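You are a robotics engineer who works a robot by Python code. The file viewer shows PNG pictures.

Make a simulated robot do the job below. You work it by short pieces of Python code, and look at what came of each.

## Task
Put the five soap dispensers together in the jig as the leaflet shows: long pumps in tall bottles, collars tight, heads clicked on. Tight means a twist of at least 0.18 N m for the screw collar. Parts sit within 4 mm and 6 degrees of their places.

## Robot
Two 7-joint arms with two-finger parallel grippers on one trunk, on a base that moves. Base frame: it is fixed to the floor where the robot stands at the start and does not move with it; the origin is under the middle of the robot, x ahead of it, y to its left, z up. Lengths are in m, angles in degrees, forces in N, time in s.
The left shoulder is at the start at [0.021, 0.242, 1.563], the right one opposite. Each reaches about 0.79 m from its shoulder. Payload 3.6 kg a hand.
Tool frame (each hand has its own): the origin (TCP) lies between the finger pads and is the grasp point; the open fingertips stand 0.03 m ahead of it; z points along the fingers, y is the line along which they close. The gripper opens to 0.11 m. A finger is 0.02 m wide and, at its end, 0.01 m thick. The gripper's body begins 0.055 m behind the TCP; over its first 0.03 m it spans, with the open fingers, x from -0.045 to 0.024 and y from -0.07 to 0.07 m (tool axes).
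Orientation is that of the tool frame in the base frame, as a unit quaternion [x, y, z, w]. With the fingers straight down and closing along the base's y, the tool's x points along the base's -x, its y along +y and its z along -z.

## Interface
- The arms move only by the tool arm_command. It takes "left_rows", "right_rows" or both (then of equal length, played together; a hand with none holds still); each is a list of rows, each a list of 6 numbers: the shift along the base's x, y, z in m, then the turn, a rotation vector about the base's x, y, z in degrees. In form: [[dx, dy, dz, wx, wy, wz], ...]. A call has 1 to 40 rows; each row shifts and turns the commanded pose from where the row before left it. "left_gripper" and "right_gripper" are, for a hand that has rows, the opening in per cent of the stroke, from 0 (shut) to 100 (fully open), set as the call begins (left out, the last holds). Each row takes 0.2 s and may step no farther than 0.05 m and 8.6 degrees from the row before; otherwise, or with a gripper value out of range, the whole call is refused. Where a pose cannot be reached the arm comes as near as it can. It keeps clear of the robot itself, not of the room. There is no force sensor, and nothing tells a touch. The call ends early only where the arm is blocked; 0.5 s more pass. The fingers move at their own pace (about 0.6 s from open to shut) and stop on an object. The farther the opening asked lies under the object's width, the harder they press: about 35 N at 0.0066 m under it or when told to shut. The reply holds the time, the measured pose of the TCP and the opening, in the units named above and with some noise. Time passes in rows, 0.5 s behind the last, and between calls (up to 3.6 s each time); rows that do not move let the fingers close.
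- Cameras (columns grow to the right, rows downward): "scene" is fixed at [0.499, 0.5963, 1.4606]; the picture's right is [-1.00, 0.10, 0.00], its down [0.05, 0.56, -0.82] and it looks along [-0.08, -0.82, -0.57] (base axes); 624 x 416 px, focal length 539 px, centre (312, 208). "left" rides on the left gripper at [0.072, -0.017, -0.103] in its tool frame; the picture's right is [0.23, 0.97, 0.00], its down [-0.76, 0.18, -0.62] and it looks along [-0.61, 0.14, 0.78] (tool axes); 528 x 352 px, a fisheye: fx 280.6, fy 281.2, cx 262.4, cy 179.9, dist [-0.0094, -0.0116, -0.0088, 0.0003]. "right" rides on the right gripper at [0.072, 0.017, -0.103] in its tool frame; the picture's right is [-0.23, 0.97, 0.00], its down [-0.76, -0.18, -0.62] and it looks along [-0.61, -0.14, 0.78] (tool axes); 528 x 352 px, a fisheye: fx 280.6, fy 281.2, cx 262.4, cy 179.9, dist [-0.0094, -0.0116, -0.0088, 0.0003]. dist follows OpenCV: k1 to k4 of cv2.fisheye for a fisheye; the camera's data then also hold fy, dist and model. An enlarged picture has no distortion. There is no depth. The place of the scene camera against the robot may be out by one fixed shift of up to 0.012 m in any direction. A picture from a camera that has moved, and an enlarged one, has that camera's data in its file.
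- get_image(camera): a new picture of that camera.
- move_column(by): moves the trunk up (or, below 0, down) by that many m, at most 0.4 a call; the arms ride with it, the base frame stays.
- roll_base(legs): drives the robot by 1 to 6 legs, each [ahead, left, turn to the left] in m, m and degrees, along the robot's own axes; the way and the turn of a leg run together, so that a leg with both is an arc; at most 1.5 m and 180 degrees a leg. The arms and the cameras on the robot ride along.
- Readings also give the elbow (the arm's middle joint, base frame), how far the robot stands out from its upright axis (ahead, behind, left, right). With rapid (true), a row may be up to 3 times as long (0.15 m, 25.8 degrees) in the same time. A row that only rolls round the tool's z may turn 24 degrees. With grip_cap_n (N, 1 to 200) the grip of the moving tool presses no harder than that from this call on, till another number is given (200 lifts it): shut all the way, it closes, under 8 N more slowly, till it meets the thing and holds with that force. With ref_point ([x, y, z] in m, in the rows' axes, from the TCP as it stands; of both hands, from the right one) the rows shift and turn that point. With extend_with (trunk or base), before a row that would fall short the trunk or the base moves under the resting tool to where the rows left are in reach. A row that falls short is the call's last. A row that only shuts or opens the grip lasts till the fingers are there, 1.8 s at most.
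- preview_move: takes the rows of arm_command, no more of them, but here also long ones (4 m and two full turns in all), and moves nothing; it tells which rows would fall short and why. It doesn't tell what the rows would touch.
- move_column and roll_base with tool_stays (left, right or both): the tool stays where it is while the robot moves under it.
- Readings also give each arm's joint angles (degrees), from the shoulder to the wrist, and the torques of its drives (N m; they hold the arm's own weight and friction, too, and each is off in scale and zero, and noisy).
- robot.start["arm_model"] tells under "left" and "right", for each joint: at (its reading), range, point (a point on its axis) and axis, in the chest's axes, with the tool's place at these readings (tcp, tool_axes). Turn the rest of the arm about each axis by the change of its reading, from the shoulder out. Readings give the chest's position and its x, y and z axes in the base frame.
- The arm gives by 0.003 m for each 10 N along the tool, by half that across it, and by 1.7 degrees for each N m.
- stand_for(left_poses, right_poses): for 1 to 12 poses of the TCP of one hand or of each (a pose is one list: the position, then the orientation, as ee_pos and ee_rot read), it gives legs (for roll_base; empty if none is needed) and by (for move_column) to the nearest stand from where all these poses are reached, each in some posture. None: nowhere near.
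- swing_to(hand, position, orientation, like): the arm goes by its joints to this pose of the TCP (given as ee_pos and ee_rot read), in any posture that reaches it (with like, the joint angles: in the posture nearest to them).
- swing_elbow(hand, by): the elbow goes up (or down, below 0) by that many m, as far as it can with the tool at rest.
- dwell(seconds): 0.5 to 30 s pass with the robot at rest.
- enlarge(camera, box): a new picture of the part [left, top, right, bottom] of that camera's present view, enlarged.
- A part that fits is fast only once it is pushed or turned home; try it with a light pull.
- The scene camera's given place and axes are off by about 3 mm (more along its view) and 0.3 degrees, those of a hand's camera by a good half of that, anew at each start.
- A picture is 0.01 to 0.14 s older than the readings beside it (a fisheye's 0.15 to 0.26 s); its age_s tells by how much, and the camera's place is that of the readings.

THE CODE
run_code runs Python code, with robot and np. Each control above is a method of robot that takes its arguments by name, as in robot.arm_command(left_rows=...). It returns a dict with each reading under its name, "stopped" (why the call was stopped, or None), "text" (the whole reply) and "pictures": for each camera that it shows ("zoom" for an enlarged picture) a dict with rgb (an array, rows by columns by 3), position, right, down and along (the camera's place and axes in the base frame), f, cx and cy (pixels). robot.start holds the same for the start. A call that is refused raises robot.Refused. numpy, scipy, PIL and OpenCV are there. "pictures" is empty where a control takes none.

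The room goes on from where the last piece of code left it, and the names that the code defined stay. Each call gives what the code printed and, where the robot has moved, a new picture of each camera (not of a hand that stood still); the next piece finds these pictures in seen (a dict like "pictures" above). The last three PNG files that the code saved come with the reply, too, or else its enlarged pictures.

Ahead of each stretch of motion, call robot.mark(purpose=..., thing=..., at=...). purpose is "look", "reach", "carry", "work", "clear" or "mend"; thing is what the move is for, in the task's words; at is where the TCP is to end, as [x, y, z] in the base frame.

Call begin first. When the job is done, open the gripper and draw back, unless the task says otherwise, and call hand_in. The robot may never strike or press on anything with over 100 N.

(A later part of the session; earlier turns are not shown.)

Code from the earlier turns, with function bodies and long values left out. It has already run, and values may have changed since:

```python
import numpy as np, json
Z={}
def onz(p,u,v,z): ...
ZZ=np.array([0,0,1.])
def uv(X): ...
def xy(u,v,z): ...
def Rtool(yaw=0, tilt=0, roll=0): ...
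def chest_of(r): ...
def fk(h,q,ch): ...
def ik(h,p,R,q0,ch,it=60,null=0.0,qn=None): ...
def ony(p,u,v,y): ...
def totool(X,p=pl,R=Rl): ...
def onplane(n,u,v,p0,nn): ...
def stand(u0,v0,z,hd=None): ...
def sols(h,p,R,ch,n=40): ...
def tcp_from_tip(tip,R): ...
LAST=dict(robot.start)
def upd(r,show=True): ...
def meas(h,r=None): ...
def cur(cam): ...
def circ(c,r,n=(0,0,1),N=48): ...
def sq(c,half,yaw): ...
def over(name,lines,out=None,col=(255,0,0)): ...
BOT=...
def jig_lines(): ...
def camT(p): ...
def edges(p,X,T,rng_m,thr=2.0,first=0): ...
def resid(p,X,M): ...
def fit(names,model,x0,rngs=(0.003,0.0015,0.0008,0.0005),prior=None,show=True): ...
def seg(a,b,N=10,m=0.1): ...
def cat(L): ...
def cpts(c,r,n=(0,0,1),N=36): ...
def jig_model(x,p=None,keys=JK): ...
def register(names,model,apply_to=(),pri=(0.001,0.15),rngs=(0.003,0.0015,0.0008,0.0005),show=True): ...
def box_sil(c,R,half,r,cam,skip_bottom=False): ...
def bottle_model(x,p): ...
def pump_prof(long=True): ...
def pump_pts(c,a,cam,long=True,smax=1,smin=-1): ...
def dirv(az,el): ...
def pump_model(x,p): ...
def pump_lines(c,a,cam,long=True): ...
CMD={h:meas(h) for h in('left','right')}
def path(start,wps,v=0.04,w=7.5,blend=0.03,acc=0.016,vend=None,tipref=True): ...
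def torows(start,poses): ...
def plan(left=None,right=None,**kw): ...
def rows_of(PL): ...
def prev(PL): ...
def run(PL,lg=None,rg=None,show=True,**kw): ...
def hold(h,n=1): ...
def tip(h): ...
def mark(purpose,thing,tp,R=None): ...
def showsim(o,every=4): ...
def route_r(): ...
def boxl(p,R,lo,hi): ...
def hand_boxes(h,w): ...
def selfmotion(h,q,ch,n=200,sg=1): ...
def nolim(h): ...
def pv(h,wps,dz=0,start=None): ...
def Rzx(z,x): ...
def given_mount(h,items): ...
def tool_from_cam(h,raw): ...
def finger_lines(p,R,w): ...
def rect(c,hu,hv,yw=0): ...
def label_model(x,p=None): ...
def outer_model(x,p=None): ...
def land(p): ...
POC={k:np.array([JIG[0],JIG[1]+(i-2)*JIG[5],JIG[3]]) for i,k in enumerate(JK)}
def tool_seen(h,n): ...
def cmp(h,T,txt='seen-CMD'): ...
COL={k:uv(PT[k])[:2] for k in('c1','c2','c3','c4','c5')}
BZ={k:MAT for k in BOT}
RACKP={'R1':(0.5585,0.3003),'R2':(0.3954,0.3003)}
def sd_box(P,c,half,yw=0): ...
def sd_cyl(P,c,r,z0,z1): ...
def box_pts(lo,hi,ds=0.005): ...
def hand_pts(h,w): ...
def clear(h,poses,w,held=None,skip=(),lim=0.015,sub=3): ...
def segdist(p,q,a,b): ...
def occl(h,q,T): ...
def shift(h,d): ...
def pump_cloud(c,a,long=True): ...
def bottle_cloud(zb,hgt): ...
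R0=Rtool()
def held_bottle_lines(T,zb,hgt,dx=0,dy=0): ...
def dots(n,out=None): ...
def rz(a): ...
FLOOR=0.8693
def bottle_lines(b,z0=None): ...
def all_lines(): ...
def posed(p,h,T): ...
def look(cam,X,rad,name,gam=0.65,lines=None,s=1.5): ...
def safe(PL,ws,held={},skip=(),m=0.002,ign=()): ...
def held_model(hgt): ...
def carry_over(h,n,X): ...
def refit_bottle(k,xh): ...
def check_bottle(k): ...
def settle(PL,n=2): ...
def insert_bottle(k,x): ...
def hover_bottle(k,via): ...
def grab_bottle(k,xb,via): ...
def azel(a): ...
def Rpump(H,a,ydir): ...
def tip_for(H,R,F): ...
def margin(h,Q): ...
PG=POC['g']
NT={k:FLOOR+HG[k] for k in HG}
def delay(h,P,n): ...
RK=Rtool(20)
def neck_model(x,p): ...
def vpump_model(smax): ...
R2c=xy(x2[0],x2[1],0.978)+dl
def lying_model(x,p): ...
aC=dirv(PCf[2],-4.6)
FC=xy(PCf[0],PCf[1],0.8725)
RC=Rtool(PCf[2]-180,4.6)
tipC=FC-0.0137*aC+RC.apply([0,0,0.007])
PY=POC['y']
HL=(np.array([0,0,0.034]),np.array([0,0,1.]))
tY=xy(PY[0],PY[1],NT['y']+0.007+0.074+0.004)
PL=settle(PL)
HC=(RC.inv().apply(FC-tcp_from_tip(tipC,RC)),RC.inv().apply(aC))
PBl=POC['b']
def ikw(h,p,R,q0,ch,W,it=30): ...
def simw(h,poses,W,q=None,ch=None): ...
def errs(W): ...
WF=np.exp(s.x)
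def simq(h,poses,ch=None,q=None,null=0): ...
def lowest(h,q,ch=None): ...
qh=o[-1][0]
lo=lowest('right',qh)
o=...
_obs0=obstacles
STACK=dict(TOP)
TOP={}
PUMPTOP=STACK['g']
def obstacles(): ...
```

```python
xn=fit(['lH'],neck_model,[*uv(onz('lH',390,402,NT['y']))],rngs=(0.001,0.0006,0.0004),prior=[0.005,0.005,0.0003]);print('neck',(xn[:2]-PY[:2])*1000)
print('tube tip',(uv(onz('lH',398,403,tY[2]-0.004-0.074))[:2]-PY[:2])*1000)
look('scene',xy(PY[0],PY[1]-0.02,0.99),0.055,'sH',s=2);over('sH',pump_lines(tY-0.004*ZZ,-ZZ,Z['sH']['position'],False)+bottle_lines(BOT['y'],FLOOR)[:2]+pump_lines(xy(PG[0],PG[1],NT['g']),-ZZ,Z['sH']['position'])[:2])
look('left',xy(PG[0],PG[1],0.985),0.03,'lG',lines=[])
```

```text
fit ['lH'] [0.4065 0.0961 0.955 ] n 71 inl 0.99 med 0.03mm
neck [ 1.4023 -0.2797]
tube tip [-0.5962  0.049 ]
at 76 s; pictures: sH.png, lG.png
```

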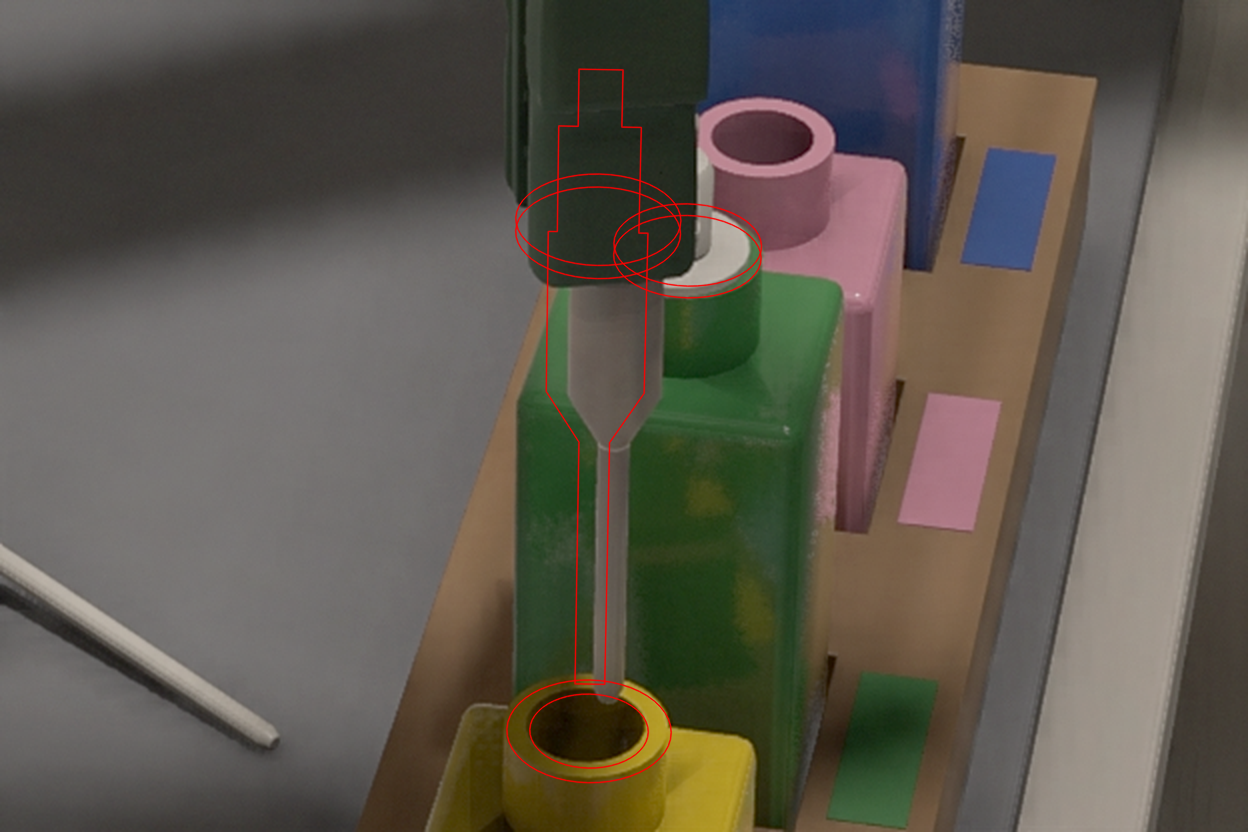

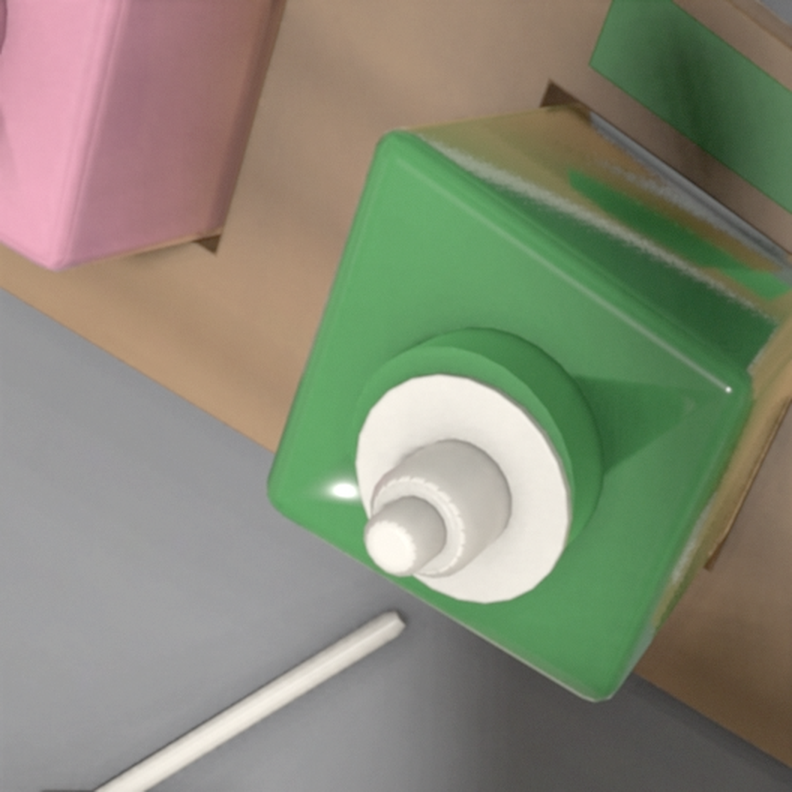

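```python
mark('reach','long pump on the mat',tipC,RC)
r=upd(robot.swing_elbow(hand='right',by=-0.035));print([l for l in r['text'].split('\n') if 'elbow' in l or 'short' in l])
p,R=meas('right');print('drift',uv(p-CMD['right'][0])*1000,(R*CMD['right'][1].inv()).as_rotvec(degrees=True))
tl=tip('left')+xy(0.0026,-0.0003,0);tl[2]=0
PL=settle(plan(left=[(tl+(tip('left')[2]-0.005)*ZZ,RK,0.01),(tl+(NT['y']+0.04)*ZZ,RK,0.025),(tl+(NT['y']+0.0048)*ZZ,RK,0.012)],right=[(tipC,RC,0.012)],blend=0.008),1)
if safe(PL,{'left':9,'right':22},ign=('fing-By',)):
    mark('carry','short pump into the yellow bottle',tl+(NT['y']+0.005)*ZZ);run(PL)
    look('scene',xy(PY[0],PY[1],0.96),0.04,'sH',lines=[])
    look('right',FC-0.005*aC,0.03,'rC',lines=[]);over('rC',pump_lines(FC,aC,Z['rC']['position']))
    look('scene',FC-0.005*aC,0.03,'sC',lines=[])
```

```text
left uv [0.4051 0.0964 1.0659] w 0.0085 q [90.6, 2.0, -116.5, 98.6, -115.8, 75.4, -83.4] elbow [0.413 0.356 1.386]
right uv [ 0.5688 -0.0559  0.9268] w 0.0225 q [31.4, 4.9, -22.4, 63.0, 45.0, -105.2, 81.0] elbow [ 0.281 -0.128  1.146]
['left_elbow: [0.4997, 0.2178, 1.3862]', 'right_elbow: [0.2305, -0.2057, 1.1457]']
drift [-1.0731  0.2251  0.372 ] [ 0.2494  0.2294 -0.09  ]
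preview {'left': 8, 'right': 8} every row is in reach
clear left {'fing-By': (np.float64(4.8), 6)}
clear right {'fing-h1': (np.float64(10.9), 2), 'fing-h2': (np.float64(13.8), 2), 'fing-mat': (np.float64(3.8), 2)}
left t 78.4 tip [0.4075 0.0966 0.9572] err mm [-0.2  0.4  0.9] deg [ 0.22  0.07 -0.04] w 0.0085 
    q [81.1, -1.1, -121.9, 88.7, -120.2, 69.2, -83.1] tq [10.24, -0.07, 6.22, -0.49, -0.31, 0.14, -0.08] elbow [0.405 0.343 1.331] chest z 1.4028
right t 78.4 tip [ 0.5726 -0.0585  0.8668] err mm [-1.4 -0.   0.2] deg [ 0.03  0.08 -0.2 ] w 0.0225 
    q [33.2, 4.6, -24.8, 54.3, 42.0, -95.4, 76.8] tq [14.03, -0.1, 1.67, 5.65, -0.03, -0.01, -0.01] elbow [ 0.287 -0.124  1.152] chest z 1.4028
at 78 s; pictures: scene, right, left, sH.png, rC.png, sC.png
```

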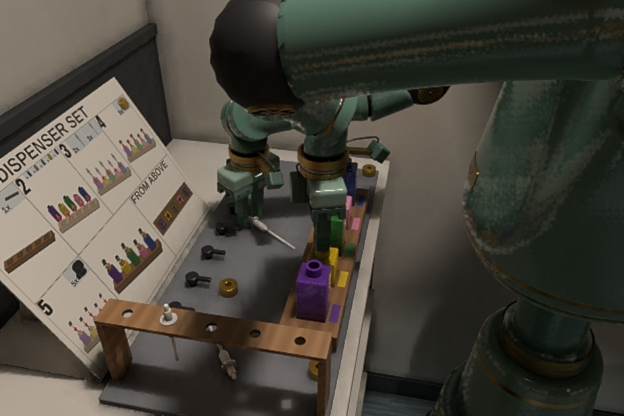

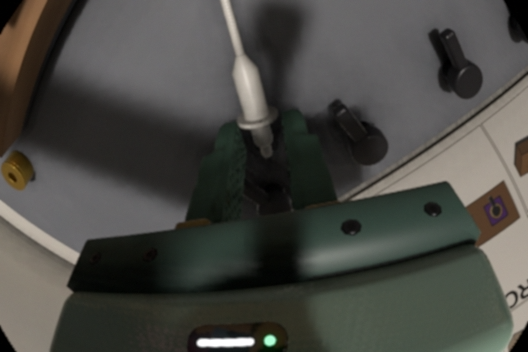

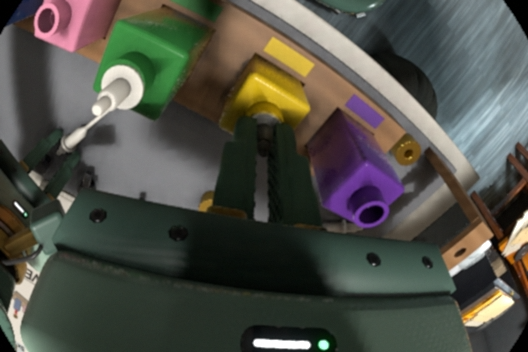

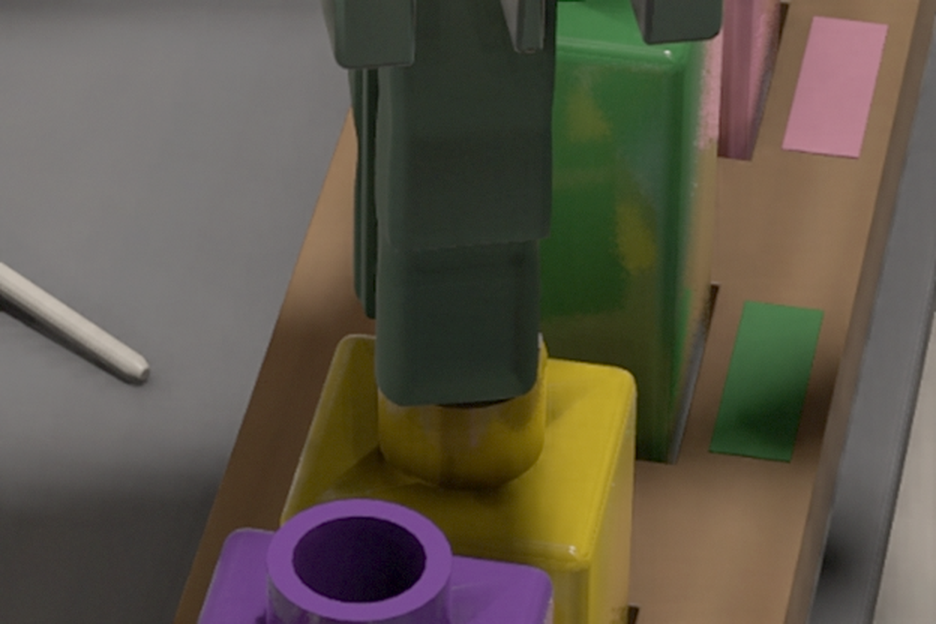

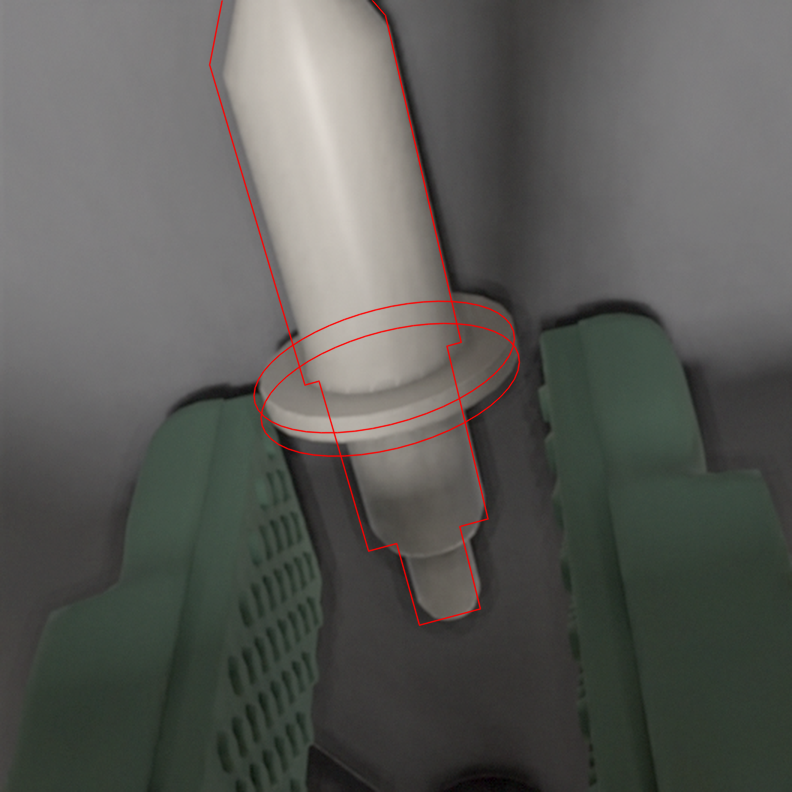

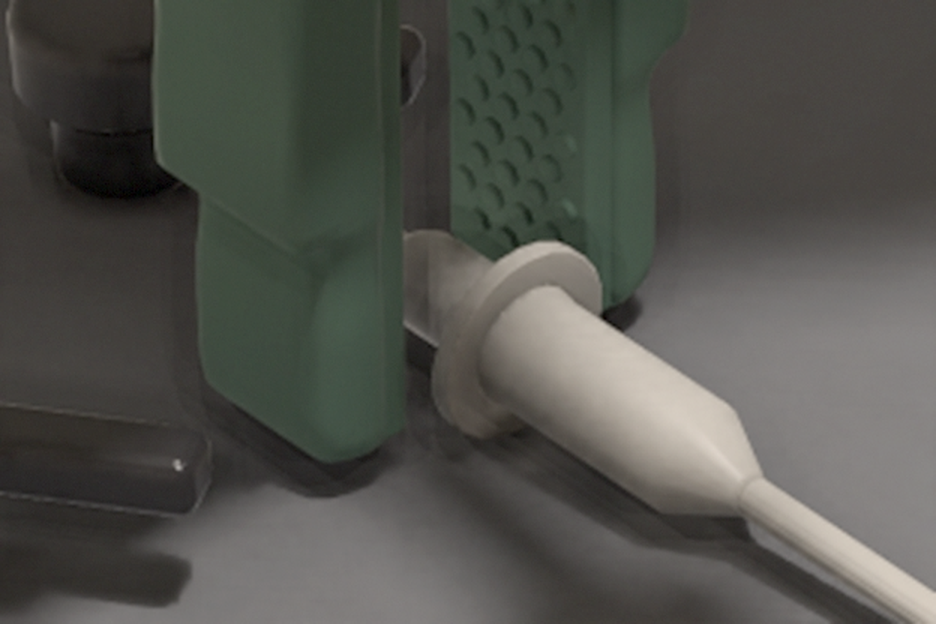

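```python
over('sC',pump_lines(FC,aC,Z['sC']['position'])+finger_lines(*CMD['right'],0.0225))
def pump_prof(long=True): return [(-0.0232,-0.0170,0.00265),(-0.0145,-0.0035,0.005),(0.002,0.024,0.0061),(0.036,(0.102 if long else 0.074)-0.002,0.002)]
```

```text
at 78 s; pictures: sC.png
```

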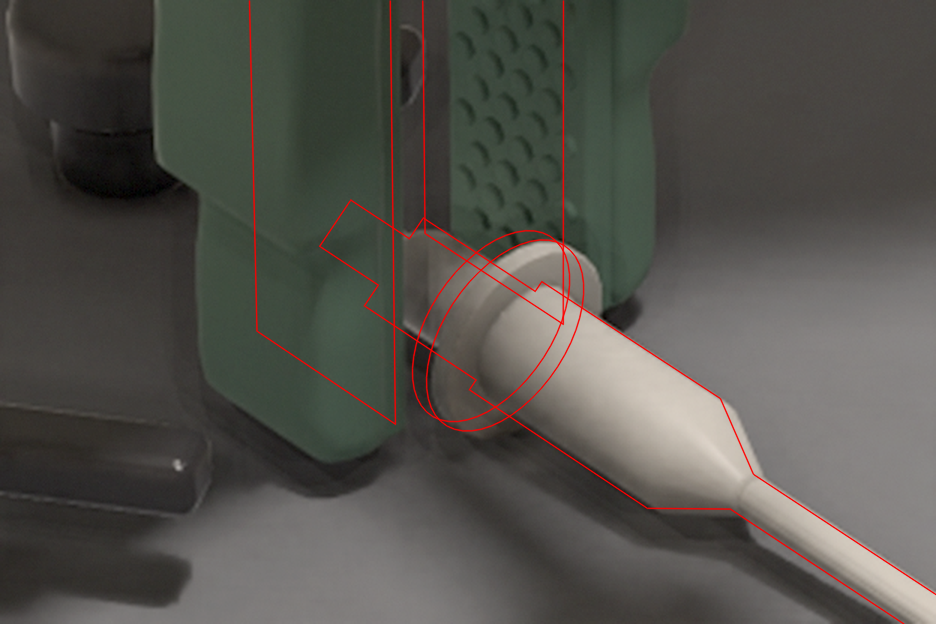

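```python
STACK['y']=PUMPTOP
RI=Rpump(HC[1],-ZZ,dirv(-8+90,0));tI=tip_for(HC,RI,xy(PBl[0],PBl[1],NT['b']+0.109))
R1=xy(0.5595,0.302,0.9765);tl0=tip('left')
PL=plan(left=[(tl0+0.05*ZZ,RK,0.03),(xy(0.53,0.27,1.03),RK),(R1+0.033*ZZ,RK,0.025)],
        right=[(tipC+0.035*ZZ,RC,0.025),(xy(0.565,-0.09,0.99),Rtool(-18,35)),(xy(0.54,-0.125,1.10),Rtool(-5,75)),(tI+xy(0.03,0,0.012),RI),(tI,RI,0.015)])
PL=settle(PL);o=simq('right',PL['right']);print('elbow',min(x[3][1] for x in o),np.round(o[-1][0]))
if safe(PL,{'left':22,'right':10},{'right':pump_cloud(*HC)},ign=('held-mat',)):
    mark('reach','long pump on the mat',tipC,RC)
    r=run({**hold('left'),**hold('right')},lg=22,rg=0)
    assert 0.007<r['right_grip_width']<0.0115
    mark('carry','long pump into the blue bottle',tI-0.109*ZZ,RI);run(PL)
    Fh=xy(PBl[0],PBl[1],NT['b']+0.109)
    look('left',R1,0.03,'lH',lines=[]);over('lH',pump_lines(R1-0.002*ZZ,-ZZ,Z['lH']['position'],False))
    look('scene',Fh-0.055*ZZ,0.075,'sH',s=2);look('right',Fh-0.07*ZZ,0.055,'rH')
    for n in('sH','rH'): over(n,pump_lines(Fh,-ZZ,Z[n]['position'])+bottle_lines(BOT['b'],FLOOR)[:2])
```

```text
elbow -0.31307086644419785 [-25.  43. -38. 128. -63. -71. 120.]
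preview {'left': 20, 'right': 20} every row is in reach
clear left {'fing-By': (np.float64(8.2), 0), 'fing-Ty': (np.float64(4.9), 0), 'fing-R1': (np.float64(11.0), 10)}
clear right {'fing-mat': (np.float64(7.3), 0), 'fing-h1': (np.float64(11.0), 0), 'held-mat': (np.float64(3.6), 0), 'held-Bb': (np.float64(7.0), 17)}
left t 79.0 tip [0.4074 0.0963 0.9552] err mm [-0.3  0.1 -1.1] deg [ 0.22  0.07 -0.04] w 0.0227 
    q [81.1, -1.1, -121.9, 88.7, -120.3, 69.2, -83.1] tq [9.93, -0.88, 6.24, -0.67, -0.29, 0.14, -0.1] elbow [0.405 0.339 1.333] chest z 1.4028
right t 79.0 tip [ 0.5724 -0.059   0.8668] err mm [-1.6 -0.5  0.2] deg [ 0.03  0.08 -0.2 ] w 0.0087 
    q [33.1, 4.6, -24.8, 54.4, 42.0, -95.5, 76.8] tq [14.26, -0.78, 1.77, 5.58, 0.01, -0.06, 0.01] elbow [ 0.283 -0.124  1.151] chest z 1.4028
left t 83.1 tip [0.5597 0.3032 1.0094] err mm [ 0.3  1.1 -0.1] deg [ 0.22  0.07 -0.04] w 0.0227 
    q [90.7, 25.3, -122.7, 80.7, -103.4, 67.6, -124.4] tq [12.56, 0.88, 5.97, -2.28, -0.29, 0.16, -0.1] elbow [0.393 0.479 1.384] chest z 1.4027
right t 83.1 tip [ 0.4097 -0.1286  1.1017] err mm [-2.3  0.1 -0.4] deg [ 0.32  0.11 -0.13] w 0.0087 
    q [-25.9, 42.2, -36.0, 128.6, -63.9, -68.8, 119.4] tq [0.78, 5.11, 2.32, 6.64, -0.73, -0.42, -0.04] elbow [ 0.007 -0.311  1.176] chest z 1.4027
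at 83 s; pictures: scene, right, left, lH.png, sH.png, rH.png
```

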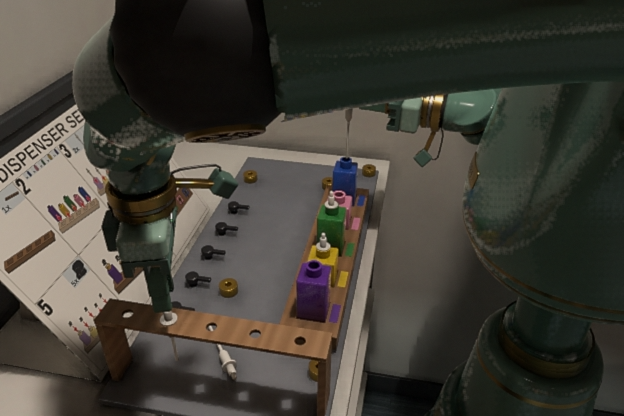

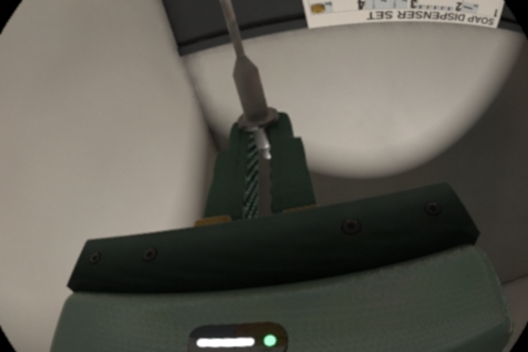

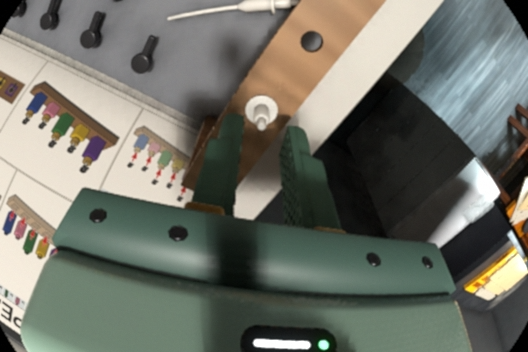

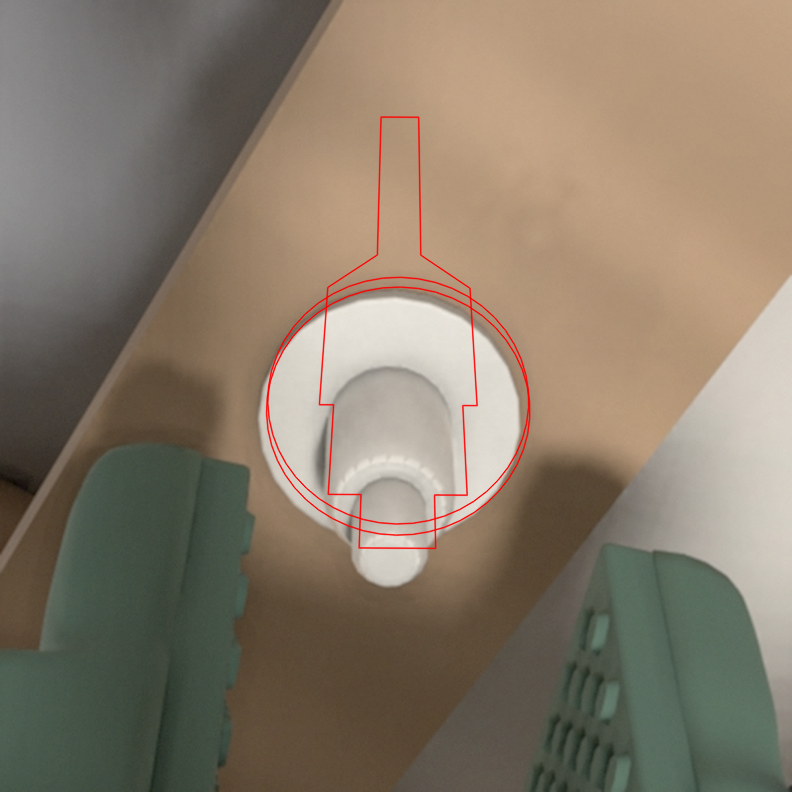

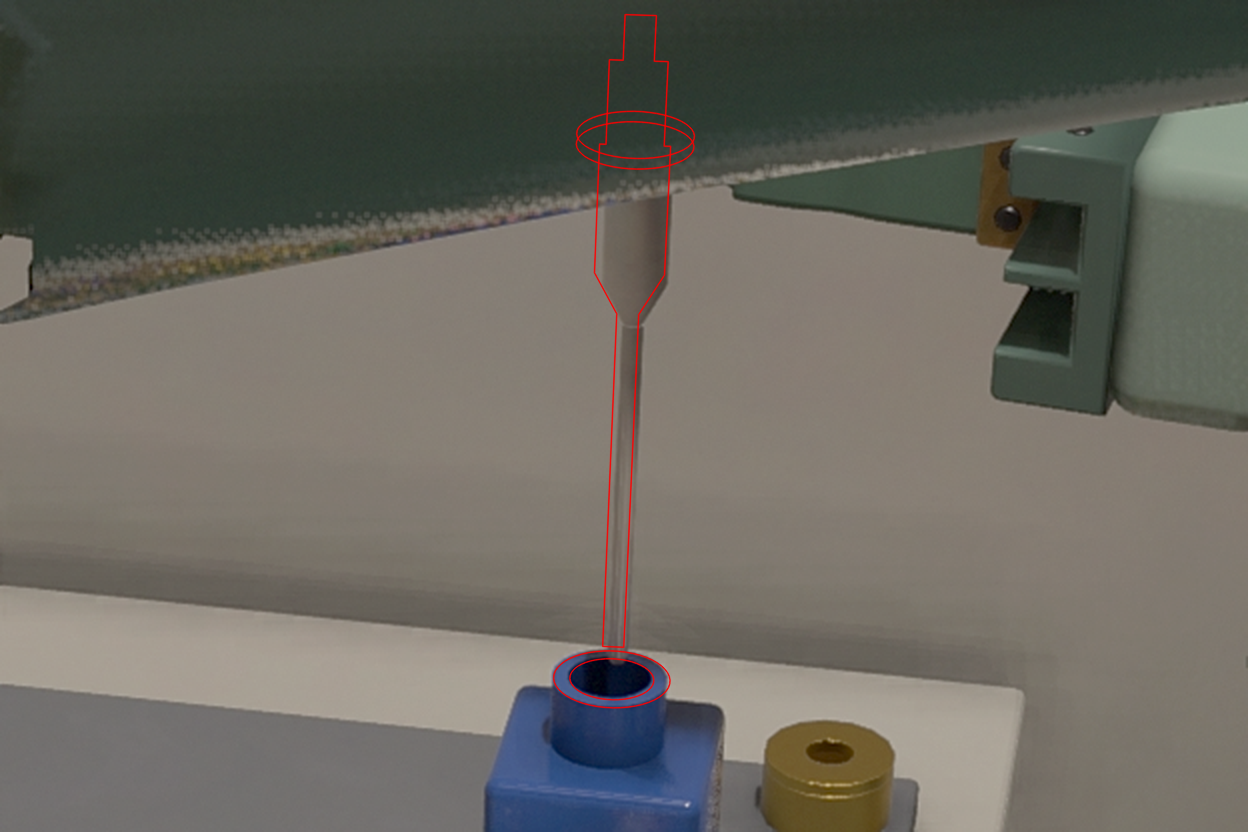

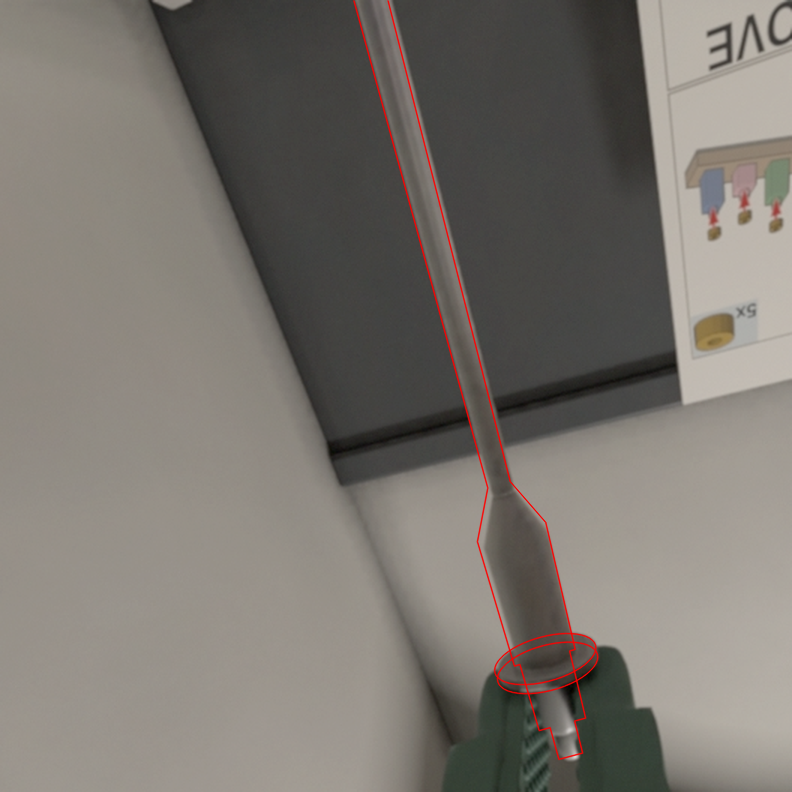

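```python
x1=fit(['lH'],vpump_model(0),[*uv(onz('lH',390,417,0.9765))[:2],0.9745],rngs=(0.001,0.0006,0.0004),prior=[0.005,0.005,0.0003])
du=xy(-0.0012,0,0);shift('left',du);shift('right',du)
R1c=xy(x1[0],x1[1],0.978)+du
tI2=tI+xy(0.0002,0,0)
PL=settle(plan(left=[(R1c+0.02*ZZ,RK),(R1c,RK,0.015)],right=[(tI2-0.005*ZZ,RI,0.01),(tI2-0.068*ZZ,RI,0.025)],blend=0.008))
if safe(PL,{'left':22,'right':10}):
    mark('carry','long pump into the blue bottle',tI2-0.109*ZZ,RI);run(PL)
    Fh=xy(PBl[0],PBl[1],NT['b']+0.041)
    look('scene',Fh-0.02*ZZ,0.04,'sH');look('right',Fh-0.025*ZZ,0.035,'rH');look('left',R1c,0.03,'lH',lines=[])
    for n in('sH','rH'): over(n,pump_lines(Fh,-ZZ,Z[n]['position'])+bottle_lines(BOT['b'],FLOOR)[:2])
```

```text
fit ['lH'] [0.5609 0.3021 0.9735] n 62 inl 0.97 med 0.03mm
preview {'left': 7, 'right': 7} every row is in reach
clear left {'fing-R1': (np.float64(3.3), 1), 'fing-beam': (np.float64(3.5), 2)}
clear right {}
left t 84.6 tip [0.5606 0.3012 0.978 ] err mm [ 0.9 -1.   0. ] deg [ 0.22  0.07 -0.04] w 0.0227 
    q [86.4, 23.5, -122.7, 76.2, -103.8, 65.0, -124.8] tq [12.86, 1.19, 5.84, -2.07, -0.26, 0.17, -0.08] elbow [0.392 0.472 1.361] chest z 1.4027
right t 84.6 tip [ 0.4123 -0.1302  1.0345] err mm [ 0.1 -1.6  0.3] deg [0.32 0.03 0.05] w 0.0087 
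    q [-23.1, 37.4, -38.5, 113.1, -73.8, -67.3, 131.7] tq [1.28, 4.08, 1.85, 6.12, -0.68, -0.55, -0.02] elbow [ 0.012 -0.286  1.162] chest z 1.4027
at 85 s; pictures: scene, right, left, lH.png, sH.png, rH.png
```

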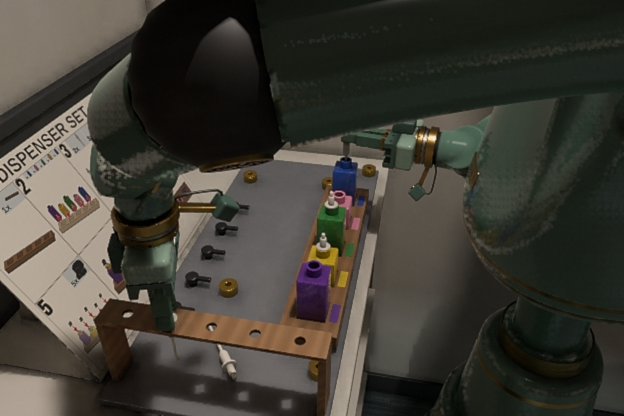

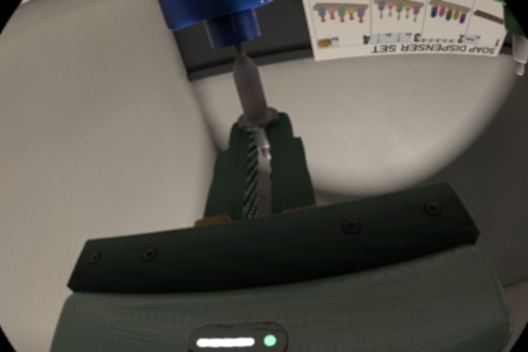

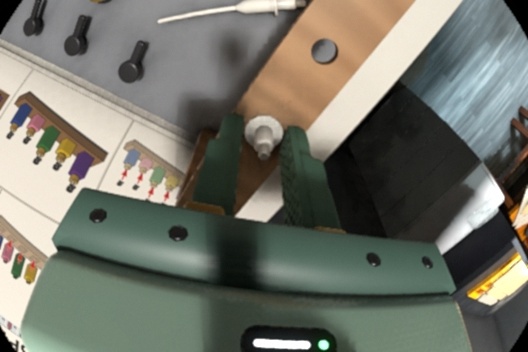

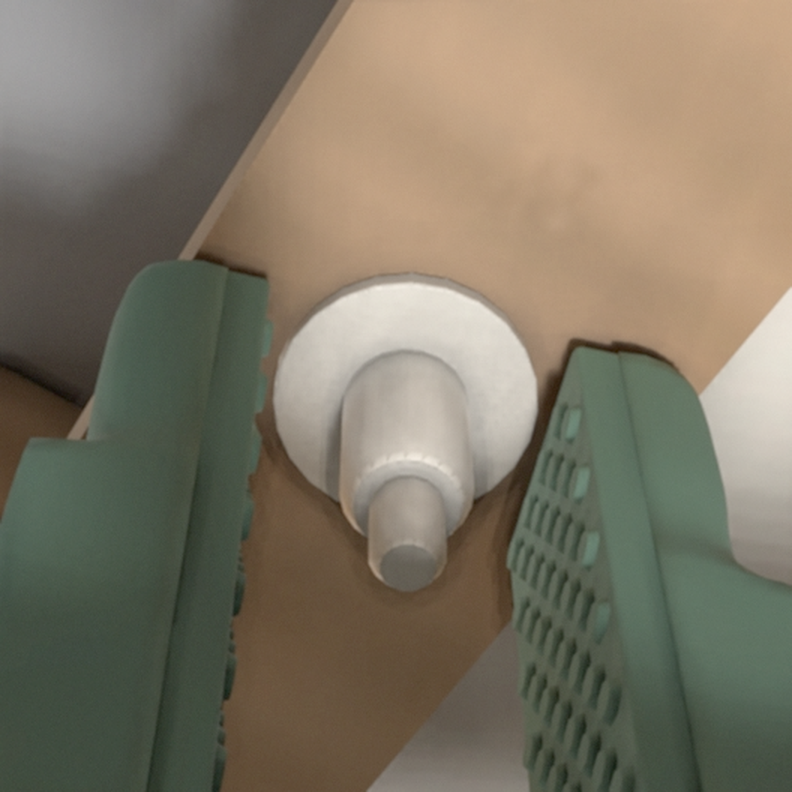

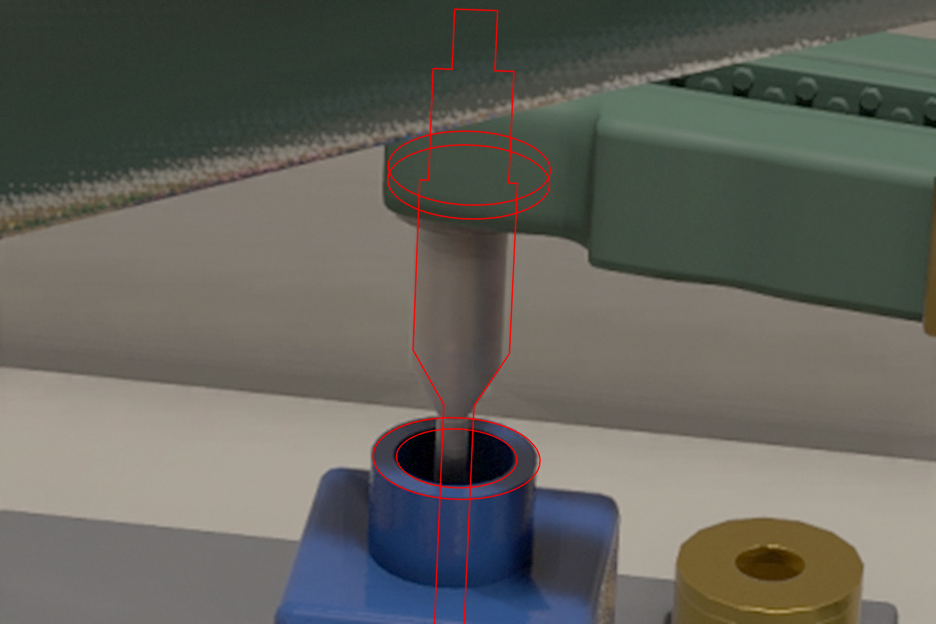

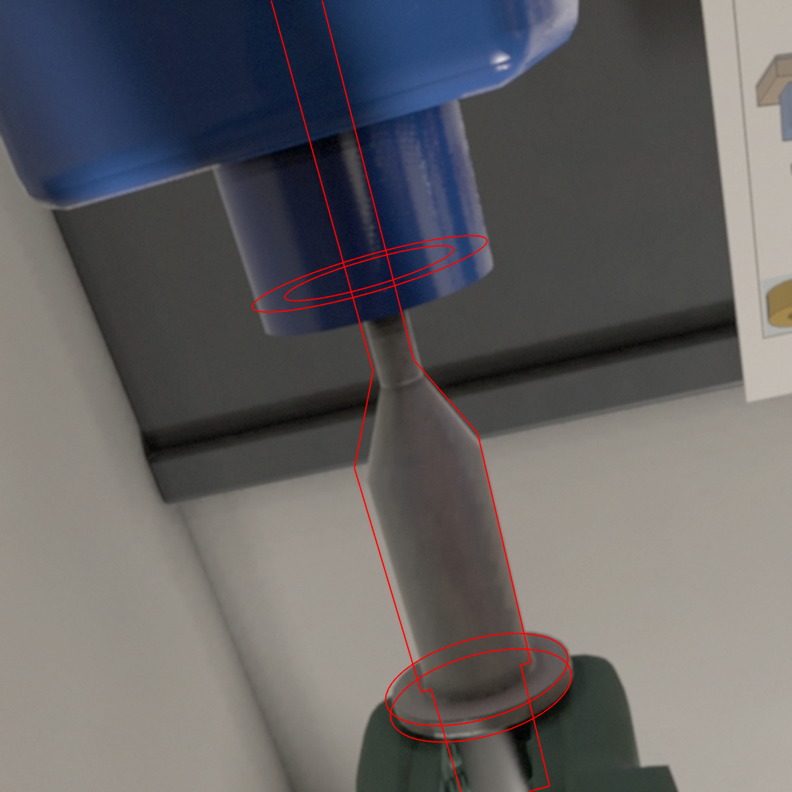

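```python
PL=plan(right=[(tip('right')-0.039*ZZ,RI,0.012)])
if prev(PL): run(settle(PL,1))
look('right',xy(PBl[0],PBl[1],NT['b']),0.03,'rH',lines=[])
look('scene',xy(PBl[0],PBl[1],NT['b']),0.035,'sH',lines=[])
t0=tip('right');C1=COL['c1'];res=[]
q0=np.array(LAST['right_joint angles'])
back=(t0+xy(-0.02,0,0.035),RI)
for sw in(0,1):
  qs=lowest('right',q0)[0] if sw else q0
  for yw in(-60,-30,0,30,60):
    for mid in[(0.40,-0.2,1.0,0,45),(0.46,-0.2,1.0,0,45),(0.38,-0.24,0.95,0,70),(0.5,-0.2,0.98,0,30),(0.36,-0.22,0.98,-30,50)]:
        W=[back,(xy(*mid[:3]),Rtool(*mid[3:])),(xy(C1[0],C1[1],0.90),Rtool(yw)),(xy(C1[0],C1[1],0.864),Rtool(yw))]
        o=simq('right',path(CMD['right'],W),q=qs);res.append((round(min(x[3][1] for x in o),3),sw,yw,mid,np.round(o[-1][0]).tolist(),np.round(o[-1][3],3).tolist(),round(max(x[1] for x in o),4)))
res.sort(reverse=True)
for x_ in res[:8]+[r_ for r_ in res if r_[1]==0][:3]: print(x_)
print(lowest('right',q0))
```

```text
preview {'right': 4} every row is in reach
right t 85.8 tip [ 0.4136 -0.1276  0.9957] err mm [1.4 1.  0.5] deg [ 0.08  0.01 -0.03] w 0.0087 
    q [-20.1, 34.7, -41.1, 103.2, -78.0, -68.8, 139.5] tq [0.37, 4.33, 1.54, 5.45, -0.38, -0.3, -0.01] elbow [ 0.021 -0.272  1.147] chest z 1.4026
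(np.float64(-0.15), 1, -60, (0.36, -0.22, 0.98, -30, 50), [1.0, 3.0, 30.0, 93.0, 41.0, -116.0, 69.0], [0.125, -0.142, 1.092], np.float64(0.0))
(np.float64(-0.21), 1, -30, (0.36, -0.22, 0.98, -30, 50), [-4.0, 17.0, 15.0, 93.0, 54.0, -111.0, 53.0], [0.097, -0.21, 1.105], np.float64(0.0))
(np.float64(-0.251), 1, -60, (0.46, -0.2, 1.0, 0, 45), [-7.0, 22.0, 27.0, 78.0, -161.0, 99.0, 160.0], [0.086, -0.241, 1.118], np.float64(0.0678))
(np.float64(-0.257), 1, -60, (0.38, -0.24, 0.95, 0, 70), [-6.0, 24.0, 25.0, 77.0, -160.0, 98.0, 162.0], [0.087, -0.248, 1.121], np.float64(0.0412))
(np.float64(-0.266), 1, -60, (0.4, -0.2, 1.0, 0, 45), [-6.0, 25.0, 21.0, 79.0, -163.0, 100.0, 169.0], [0.089, -0.254, 1.124], np.float64(0.0636))
(np.float64(-0.288), 1, 0, (0.36, -0.22, 0.98, -30, 50), [-7.0, 33.0, -0.0, 93.0, 64.0, -101.0, 33.0], [0.091, -0.279, 1.138], np.float64(0.0))
(np.float64(-0.295), 0, -60, (0.36, -0.22, 0.98, -30, 50), [-7.0, 31.0, 1.0, 93.0, 63.0, -102.0, 92.0], [0.091, -0.274, 1.135], np.float64(0.0))
(np.float64(-0.3), 1, -30, (0.4, -0.2, 1.0, 0, 45), [-6.0, 34.0, 5.0, 85.0, -163.0, 98.0, 164.0], [0.095, -0.288, 1.144], np.float64(0.0519))
(np.float64(-0.295), 0, -60, (0.36, -0.22, 0.98, -30, 50), [-7.0, 31.0, 1.0, 93.0, 63.0, -102.0, 92.0], [0.091, -0.274, 1.135], np.float64(0.0))
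(np.float64(-0.342), 0, -30, (0.36, -0.22, 0.98, -30, 50), [-4.0, 45.0, -15.0, 93.0, 69.0, -90.0, 69.0], [0.104, -0.328, 1.176], np.float64(0.0))
(np.float64(-0.37), 0, -60, (0.5, -0.2, 0.98, 0, 30), [1.0, 54.0, -30.0, 93.0, 73.0, -81.0, 103.0], [0.124, -0.356, 1.209], np.float64(0.0))
(array([ -34.0239,    4.6876,   -6.7395,  103.2142, -134.7099,  -31.78  ,  154.1677]), np.float64(3.6622700692073753e-07), np.float64(0.00025180055255564343), array([-0.0575, -0.1328,  1.1318]))
at 86 s; pictures: scene, right, rH.png, sH.png
```

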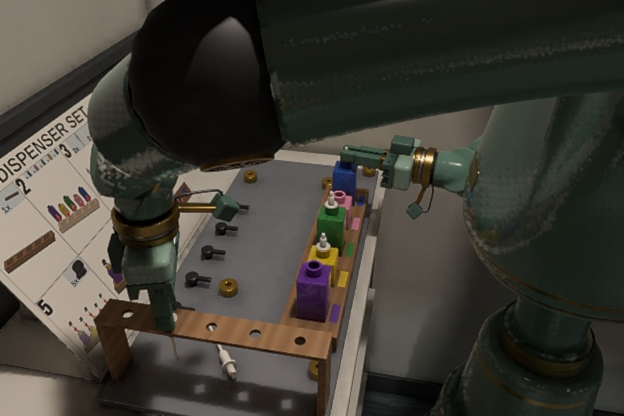

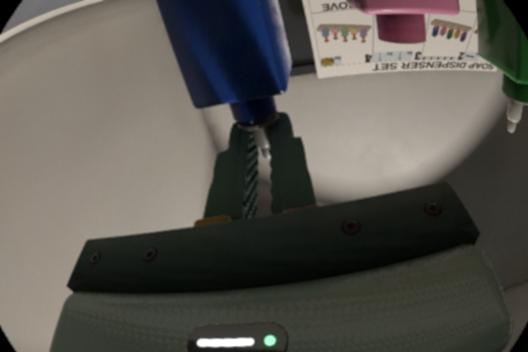

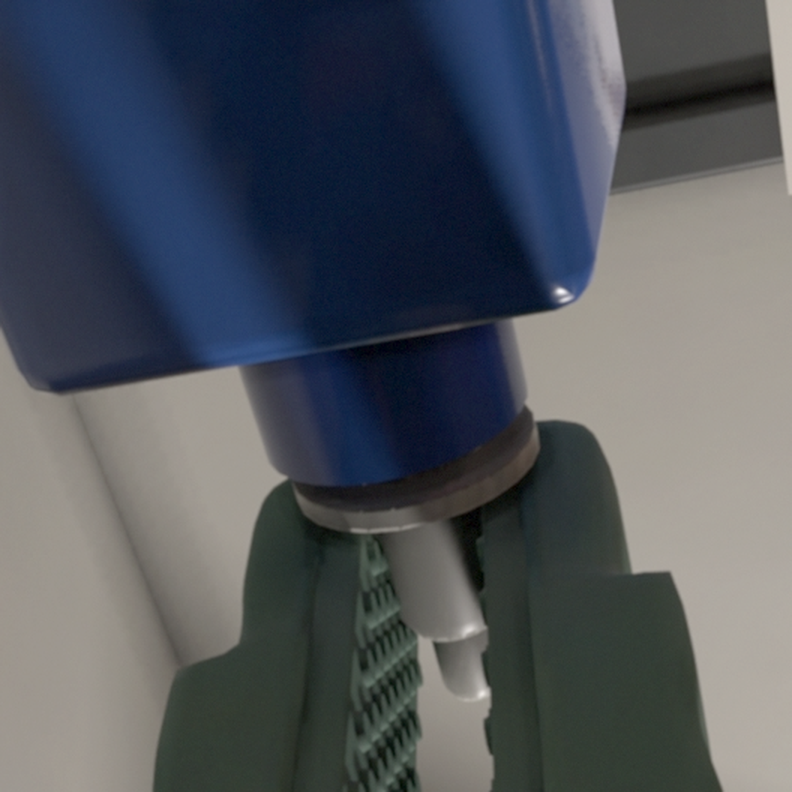

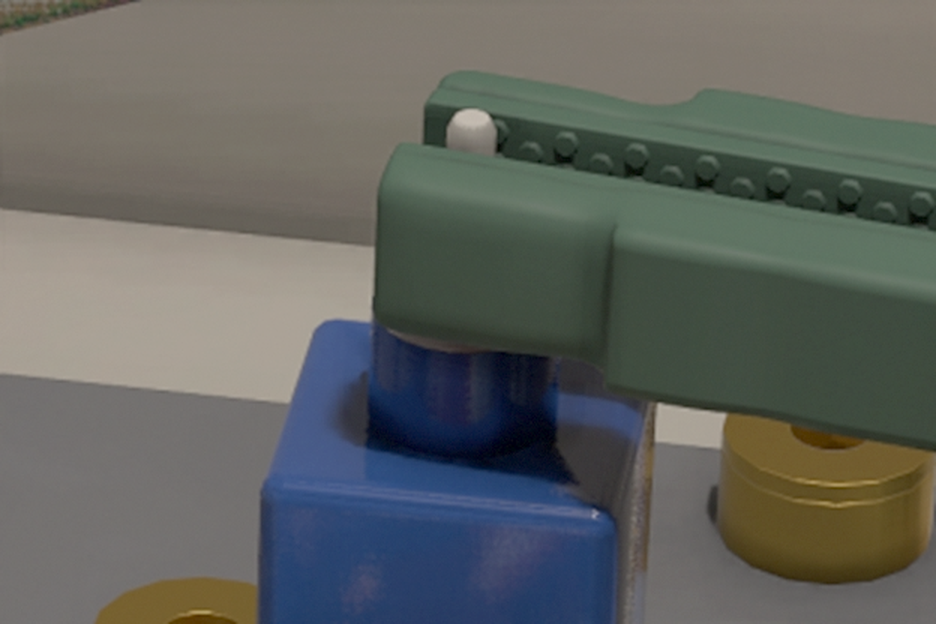

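```python
def rollposes(T,deg,step=12):
    n=int(np.ceil(abs(deg)/step));return [(T[0],rz(deg*i/n)*T[1]) for i in range(1,n+1)]
ch=chest_of(LAST)
for h,q0_,ks in[('right',[12,39,-33,112,79,-119,80],'bpg'),('left',[81,-1,-122,89,-120,69,-83],'gyv')]:
  for k in ks:
    T=(xy(POC[k][0],POC[k][1],NT[k]+0.025),R0)
    q,e,a_,el=ikw(h,*T,q0_,ch,WF,60)
    for nm,qq in[('as is',q),('low',lowest(h,q)[0])]:
        o=simq(h,rollposes(T,330),q=qq);o2=simq(h,rollposes(T,-330),q=qq)
        ok1=[i for i,x in enumerate(o) if x[2]<0.3];ok2=[i for i,x in enumerate(o2) if x[2]<0.3]
        i1=next((i for i,x in enumerate(o) if abs(x[0][6])>168),len(o)-1);i2=next((i for i,x in enumerate(o2) if abs(x[0][6])>168),len(o2)-1)
        print(h,k,nm,np.round(qq),'| +%d'%((i1+1)*330/len(o)),np.round(o[i1][0]),np.round(o[i1][3],2),'| -%d'%((i2+1)*330/len(o)),np.round(o2[i2][0]),np.round(o2[i2][3],2))
```

```text
right b as is [  14.   41.  -33.  115.   85. -124.   85.] | +259 [  44.   56.  -73.  115.   85.  -95. -172.] [ 0.24 -0.35  1.26] | -94 [   3.    9.   -4.  115.   77. -156.  169.] [ 0.14 -0.16  1.1 ]
right b low [   3.   -1.    3.  115.   69. -159.   66.] | +259 [  43.   56.  -73.  115.   85.  -96. -172.] [ 0.24 -0.35  1.26] | -247 [ 98. -21. 145. 109. -64. -57. 172.] [ 0.4  -0.02  1.42]
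right p as is [  18.   31.  -43.  110.   77. -124.   91.] | +271 [  71.   41. -111.  110.   82.  -76. -171.] [ 0.33 -0.3   1.3 ] | -82 [  11.   22.  -31.  110.   74. -133.  169.] [ 0.17 -0.22  1.12]
right p low [   2.   -1.  -10.  110.   57. -144.   67.] | +271 [  71.   41. -112.  110.   82.  -76. -171.] [ 0.33 -0.3   1.3 ] | -330 [  1.  -8.  -5. 110. 115. 143.  96.] [ 0.13 -0.07  1.09]
right g as is [  25.   22.  -51.  110.   84. -135.  107.] | +282 [  72.   30. -108.  110.   88.  -84. -172.] [ 0.36 -0.24  1.3 ] | -70 [  12.    7.  -32.  110.   77. -153.  171.] [ 0.18 -0.13  1.1 ]
right g low [   7.   -2.  -24.  110.   68. -156.   91.] | +282 [  71.   31. -106.  110.   88.  -86. -172.] [ 0.36 -0.25  1.3 ] | -330 [  2. -16. -13. 110. 101. 150.  95.] [ 0.13 -0.02  1.11]
left g as is [  82.  -14. -121.   76. -112.   71. -106.] | +330 [  54.  -18.  -75.   47. -161.  115.  164.] [0.33 0.25 1.23] | -223 [ 110.  -23. -146.   80. -164.  -45. -172.] [0.37 0.24 1.47]
left g low [  53.   -7.  -85.   76. -164.  109. -133.] | +330 [  53.  -18.  -72.   48. -164.  116.  161.] [0.33 0.25 1.23] | -47 [  61.   -7.  -94.   76. -150.  100. -172.] [0.36 0.3  1.24]
left y as is [  82.   -3. -125.   87. -117.   65. -101.] | +330 [  46.    2.  -71.   72. -162.  114.  164.] [0.33 0.35 1.19] | -235 [  63.  -23. -147.    2. -164. -114. -172.] [0.33 0.24 1.25]
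left y low [  50.    6.  -86.   87. -164.  106. -133.] | +330 [  45.    2.  -69.   72. -164.  115.  162.] [0.32 0.35 1.18] | -47 [  59.    6.  -96.   87. -151.   96. -170.] [0.36 0.38 1.23]
left v as is [  88.   10. -127.  103. -120.   63.  -99.] | +306 [  52.   20.  -84.  103. -163.  110.  171.] [0.34 0.45 1.21] | -82 [ 102.   -5. -145.  103. -100.   38. -171.] [0.41 0.33 1.44]
left v low [  52.   20.  -84.  103. -163.  110. -135.] | +306 [  52.   20.  -84.  103. -163.  110.  172.] [0.34 0.45 1.21] | -47 [  61.   20.  -95.  103. -152.   99. -172.] [0.36 0.45 1.25]
at 86 s; pictures: none, as the robot has not moved
```

```python
STACK['b']=PUMPTOP
C2=COL['c2'];PP=POC['p'];RC2=Rtool(-45)
tP=xy(PP[0],PP[1],NT['p']+0.007+0.074+0.005)
PL=plan(left=[(R1c+0.092*ZZ,RK,0.03),(xy(0.47,0.03,1.09),RK),(tP+0.025*ZZ,RK),(tP,RK,0.015)],
        right=[(t0+xy(-0.025,0.003,0.012),RI,0.025),(xy(0.385,-0.20,1.0),Rtool(-30,55)),(xy(C2[0],C2[1],0.935),Rtool(-45,5)),(xy(C2[0],C2[1],0.90),RC2,0.025)])
PL['left']=delay('left',PL['left'],1)
PL=settle(PL);o=simq('right',PL['right']);print('elbow',min(x[3][1] for x in o),np.round(o[-1][0]),max(x[1] for x in o))
ok=safe(PL,{'left':10,'right':44},{'left':pump_cloud(np.array([0,0,0.035]),np.array([0,0,1.]),long=False)},skip=('R1',),ign=('held-beam',));print(ok)
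```

```text
elbow -0.28201237805879426 [   8.   15.    3.   91.   57. -122.   84.] 4.56659673670253e-05
preview {'left': 20, 'right': 20} every row is in reach
clear left {'fing-beam': (np.float64(3.5), 0), 'held-beam': (np.float64(-2.9), 3), 'held-Bp': (np.float64(5.8), 17)}
clear right {'fing-Bb': (np.float64(13.1), 0), 'fing-Tb': (np.float64(6.1), 4)}
True
at 86 s; pictures: scene
```

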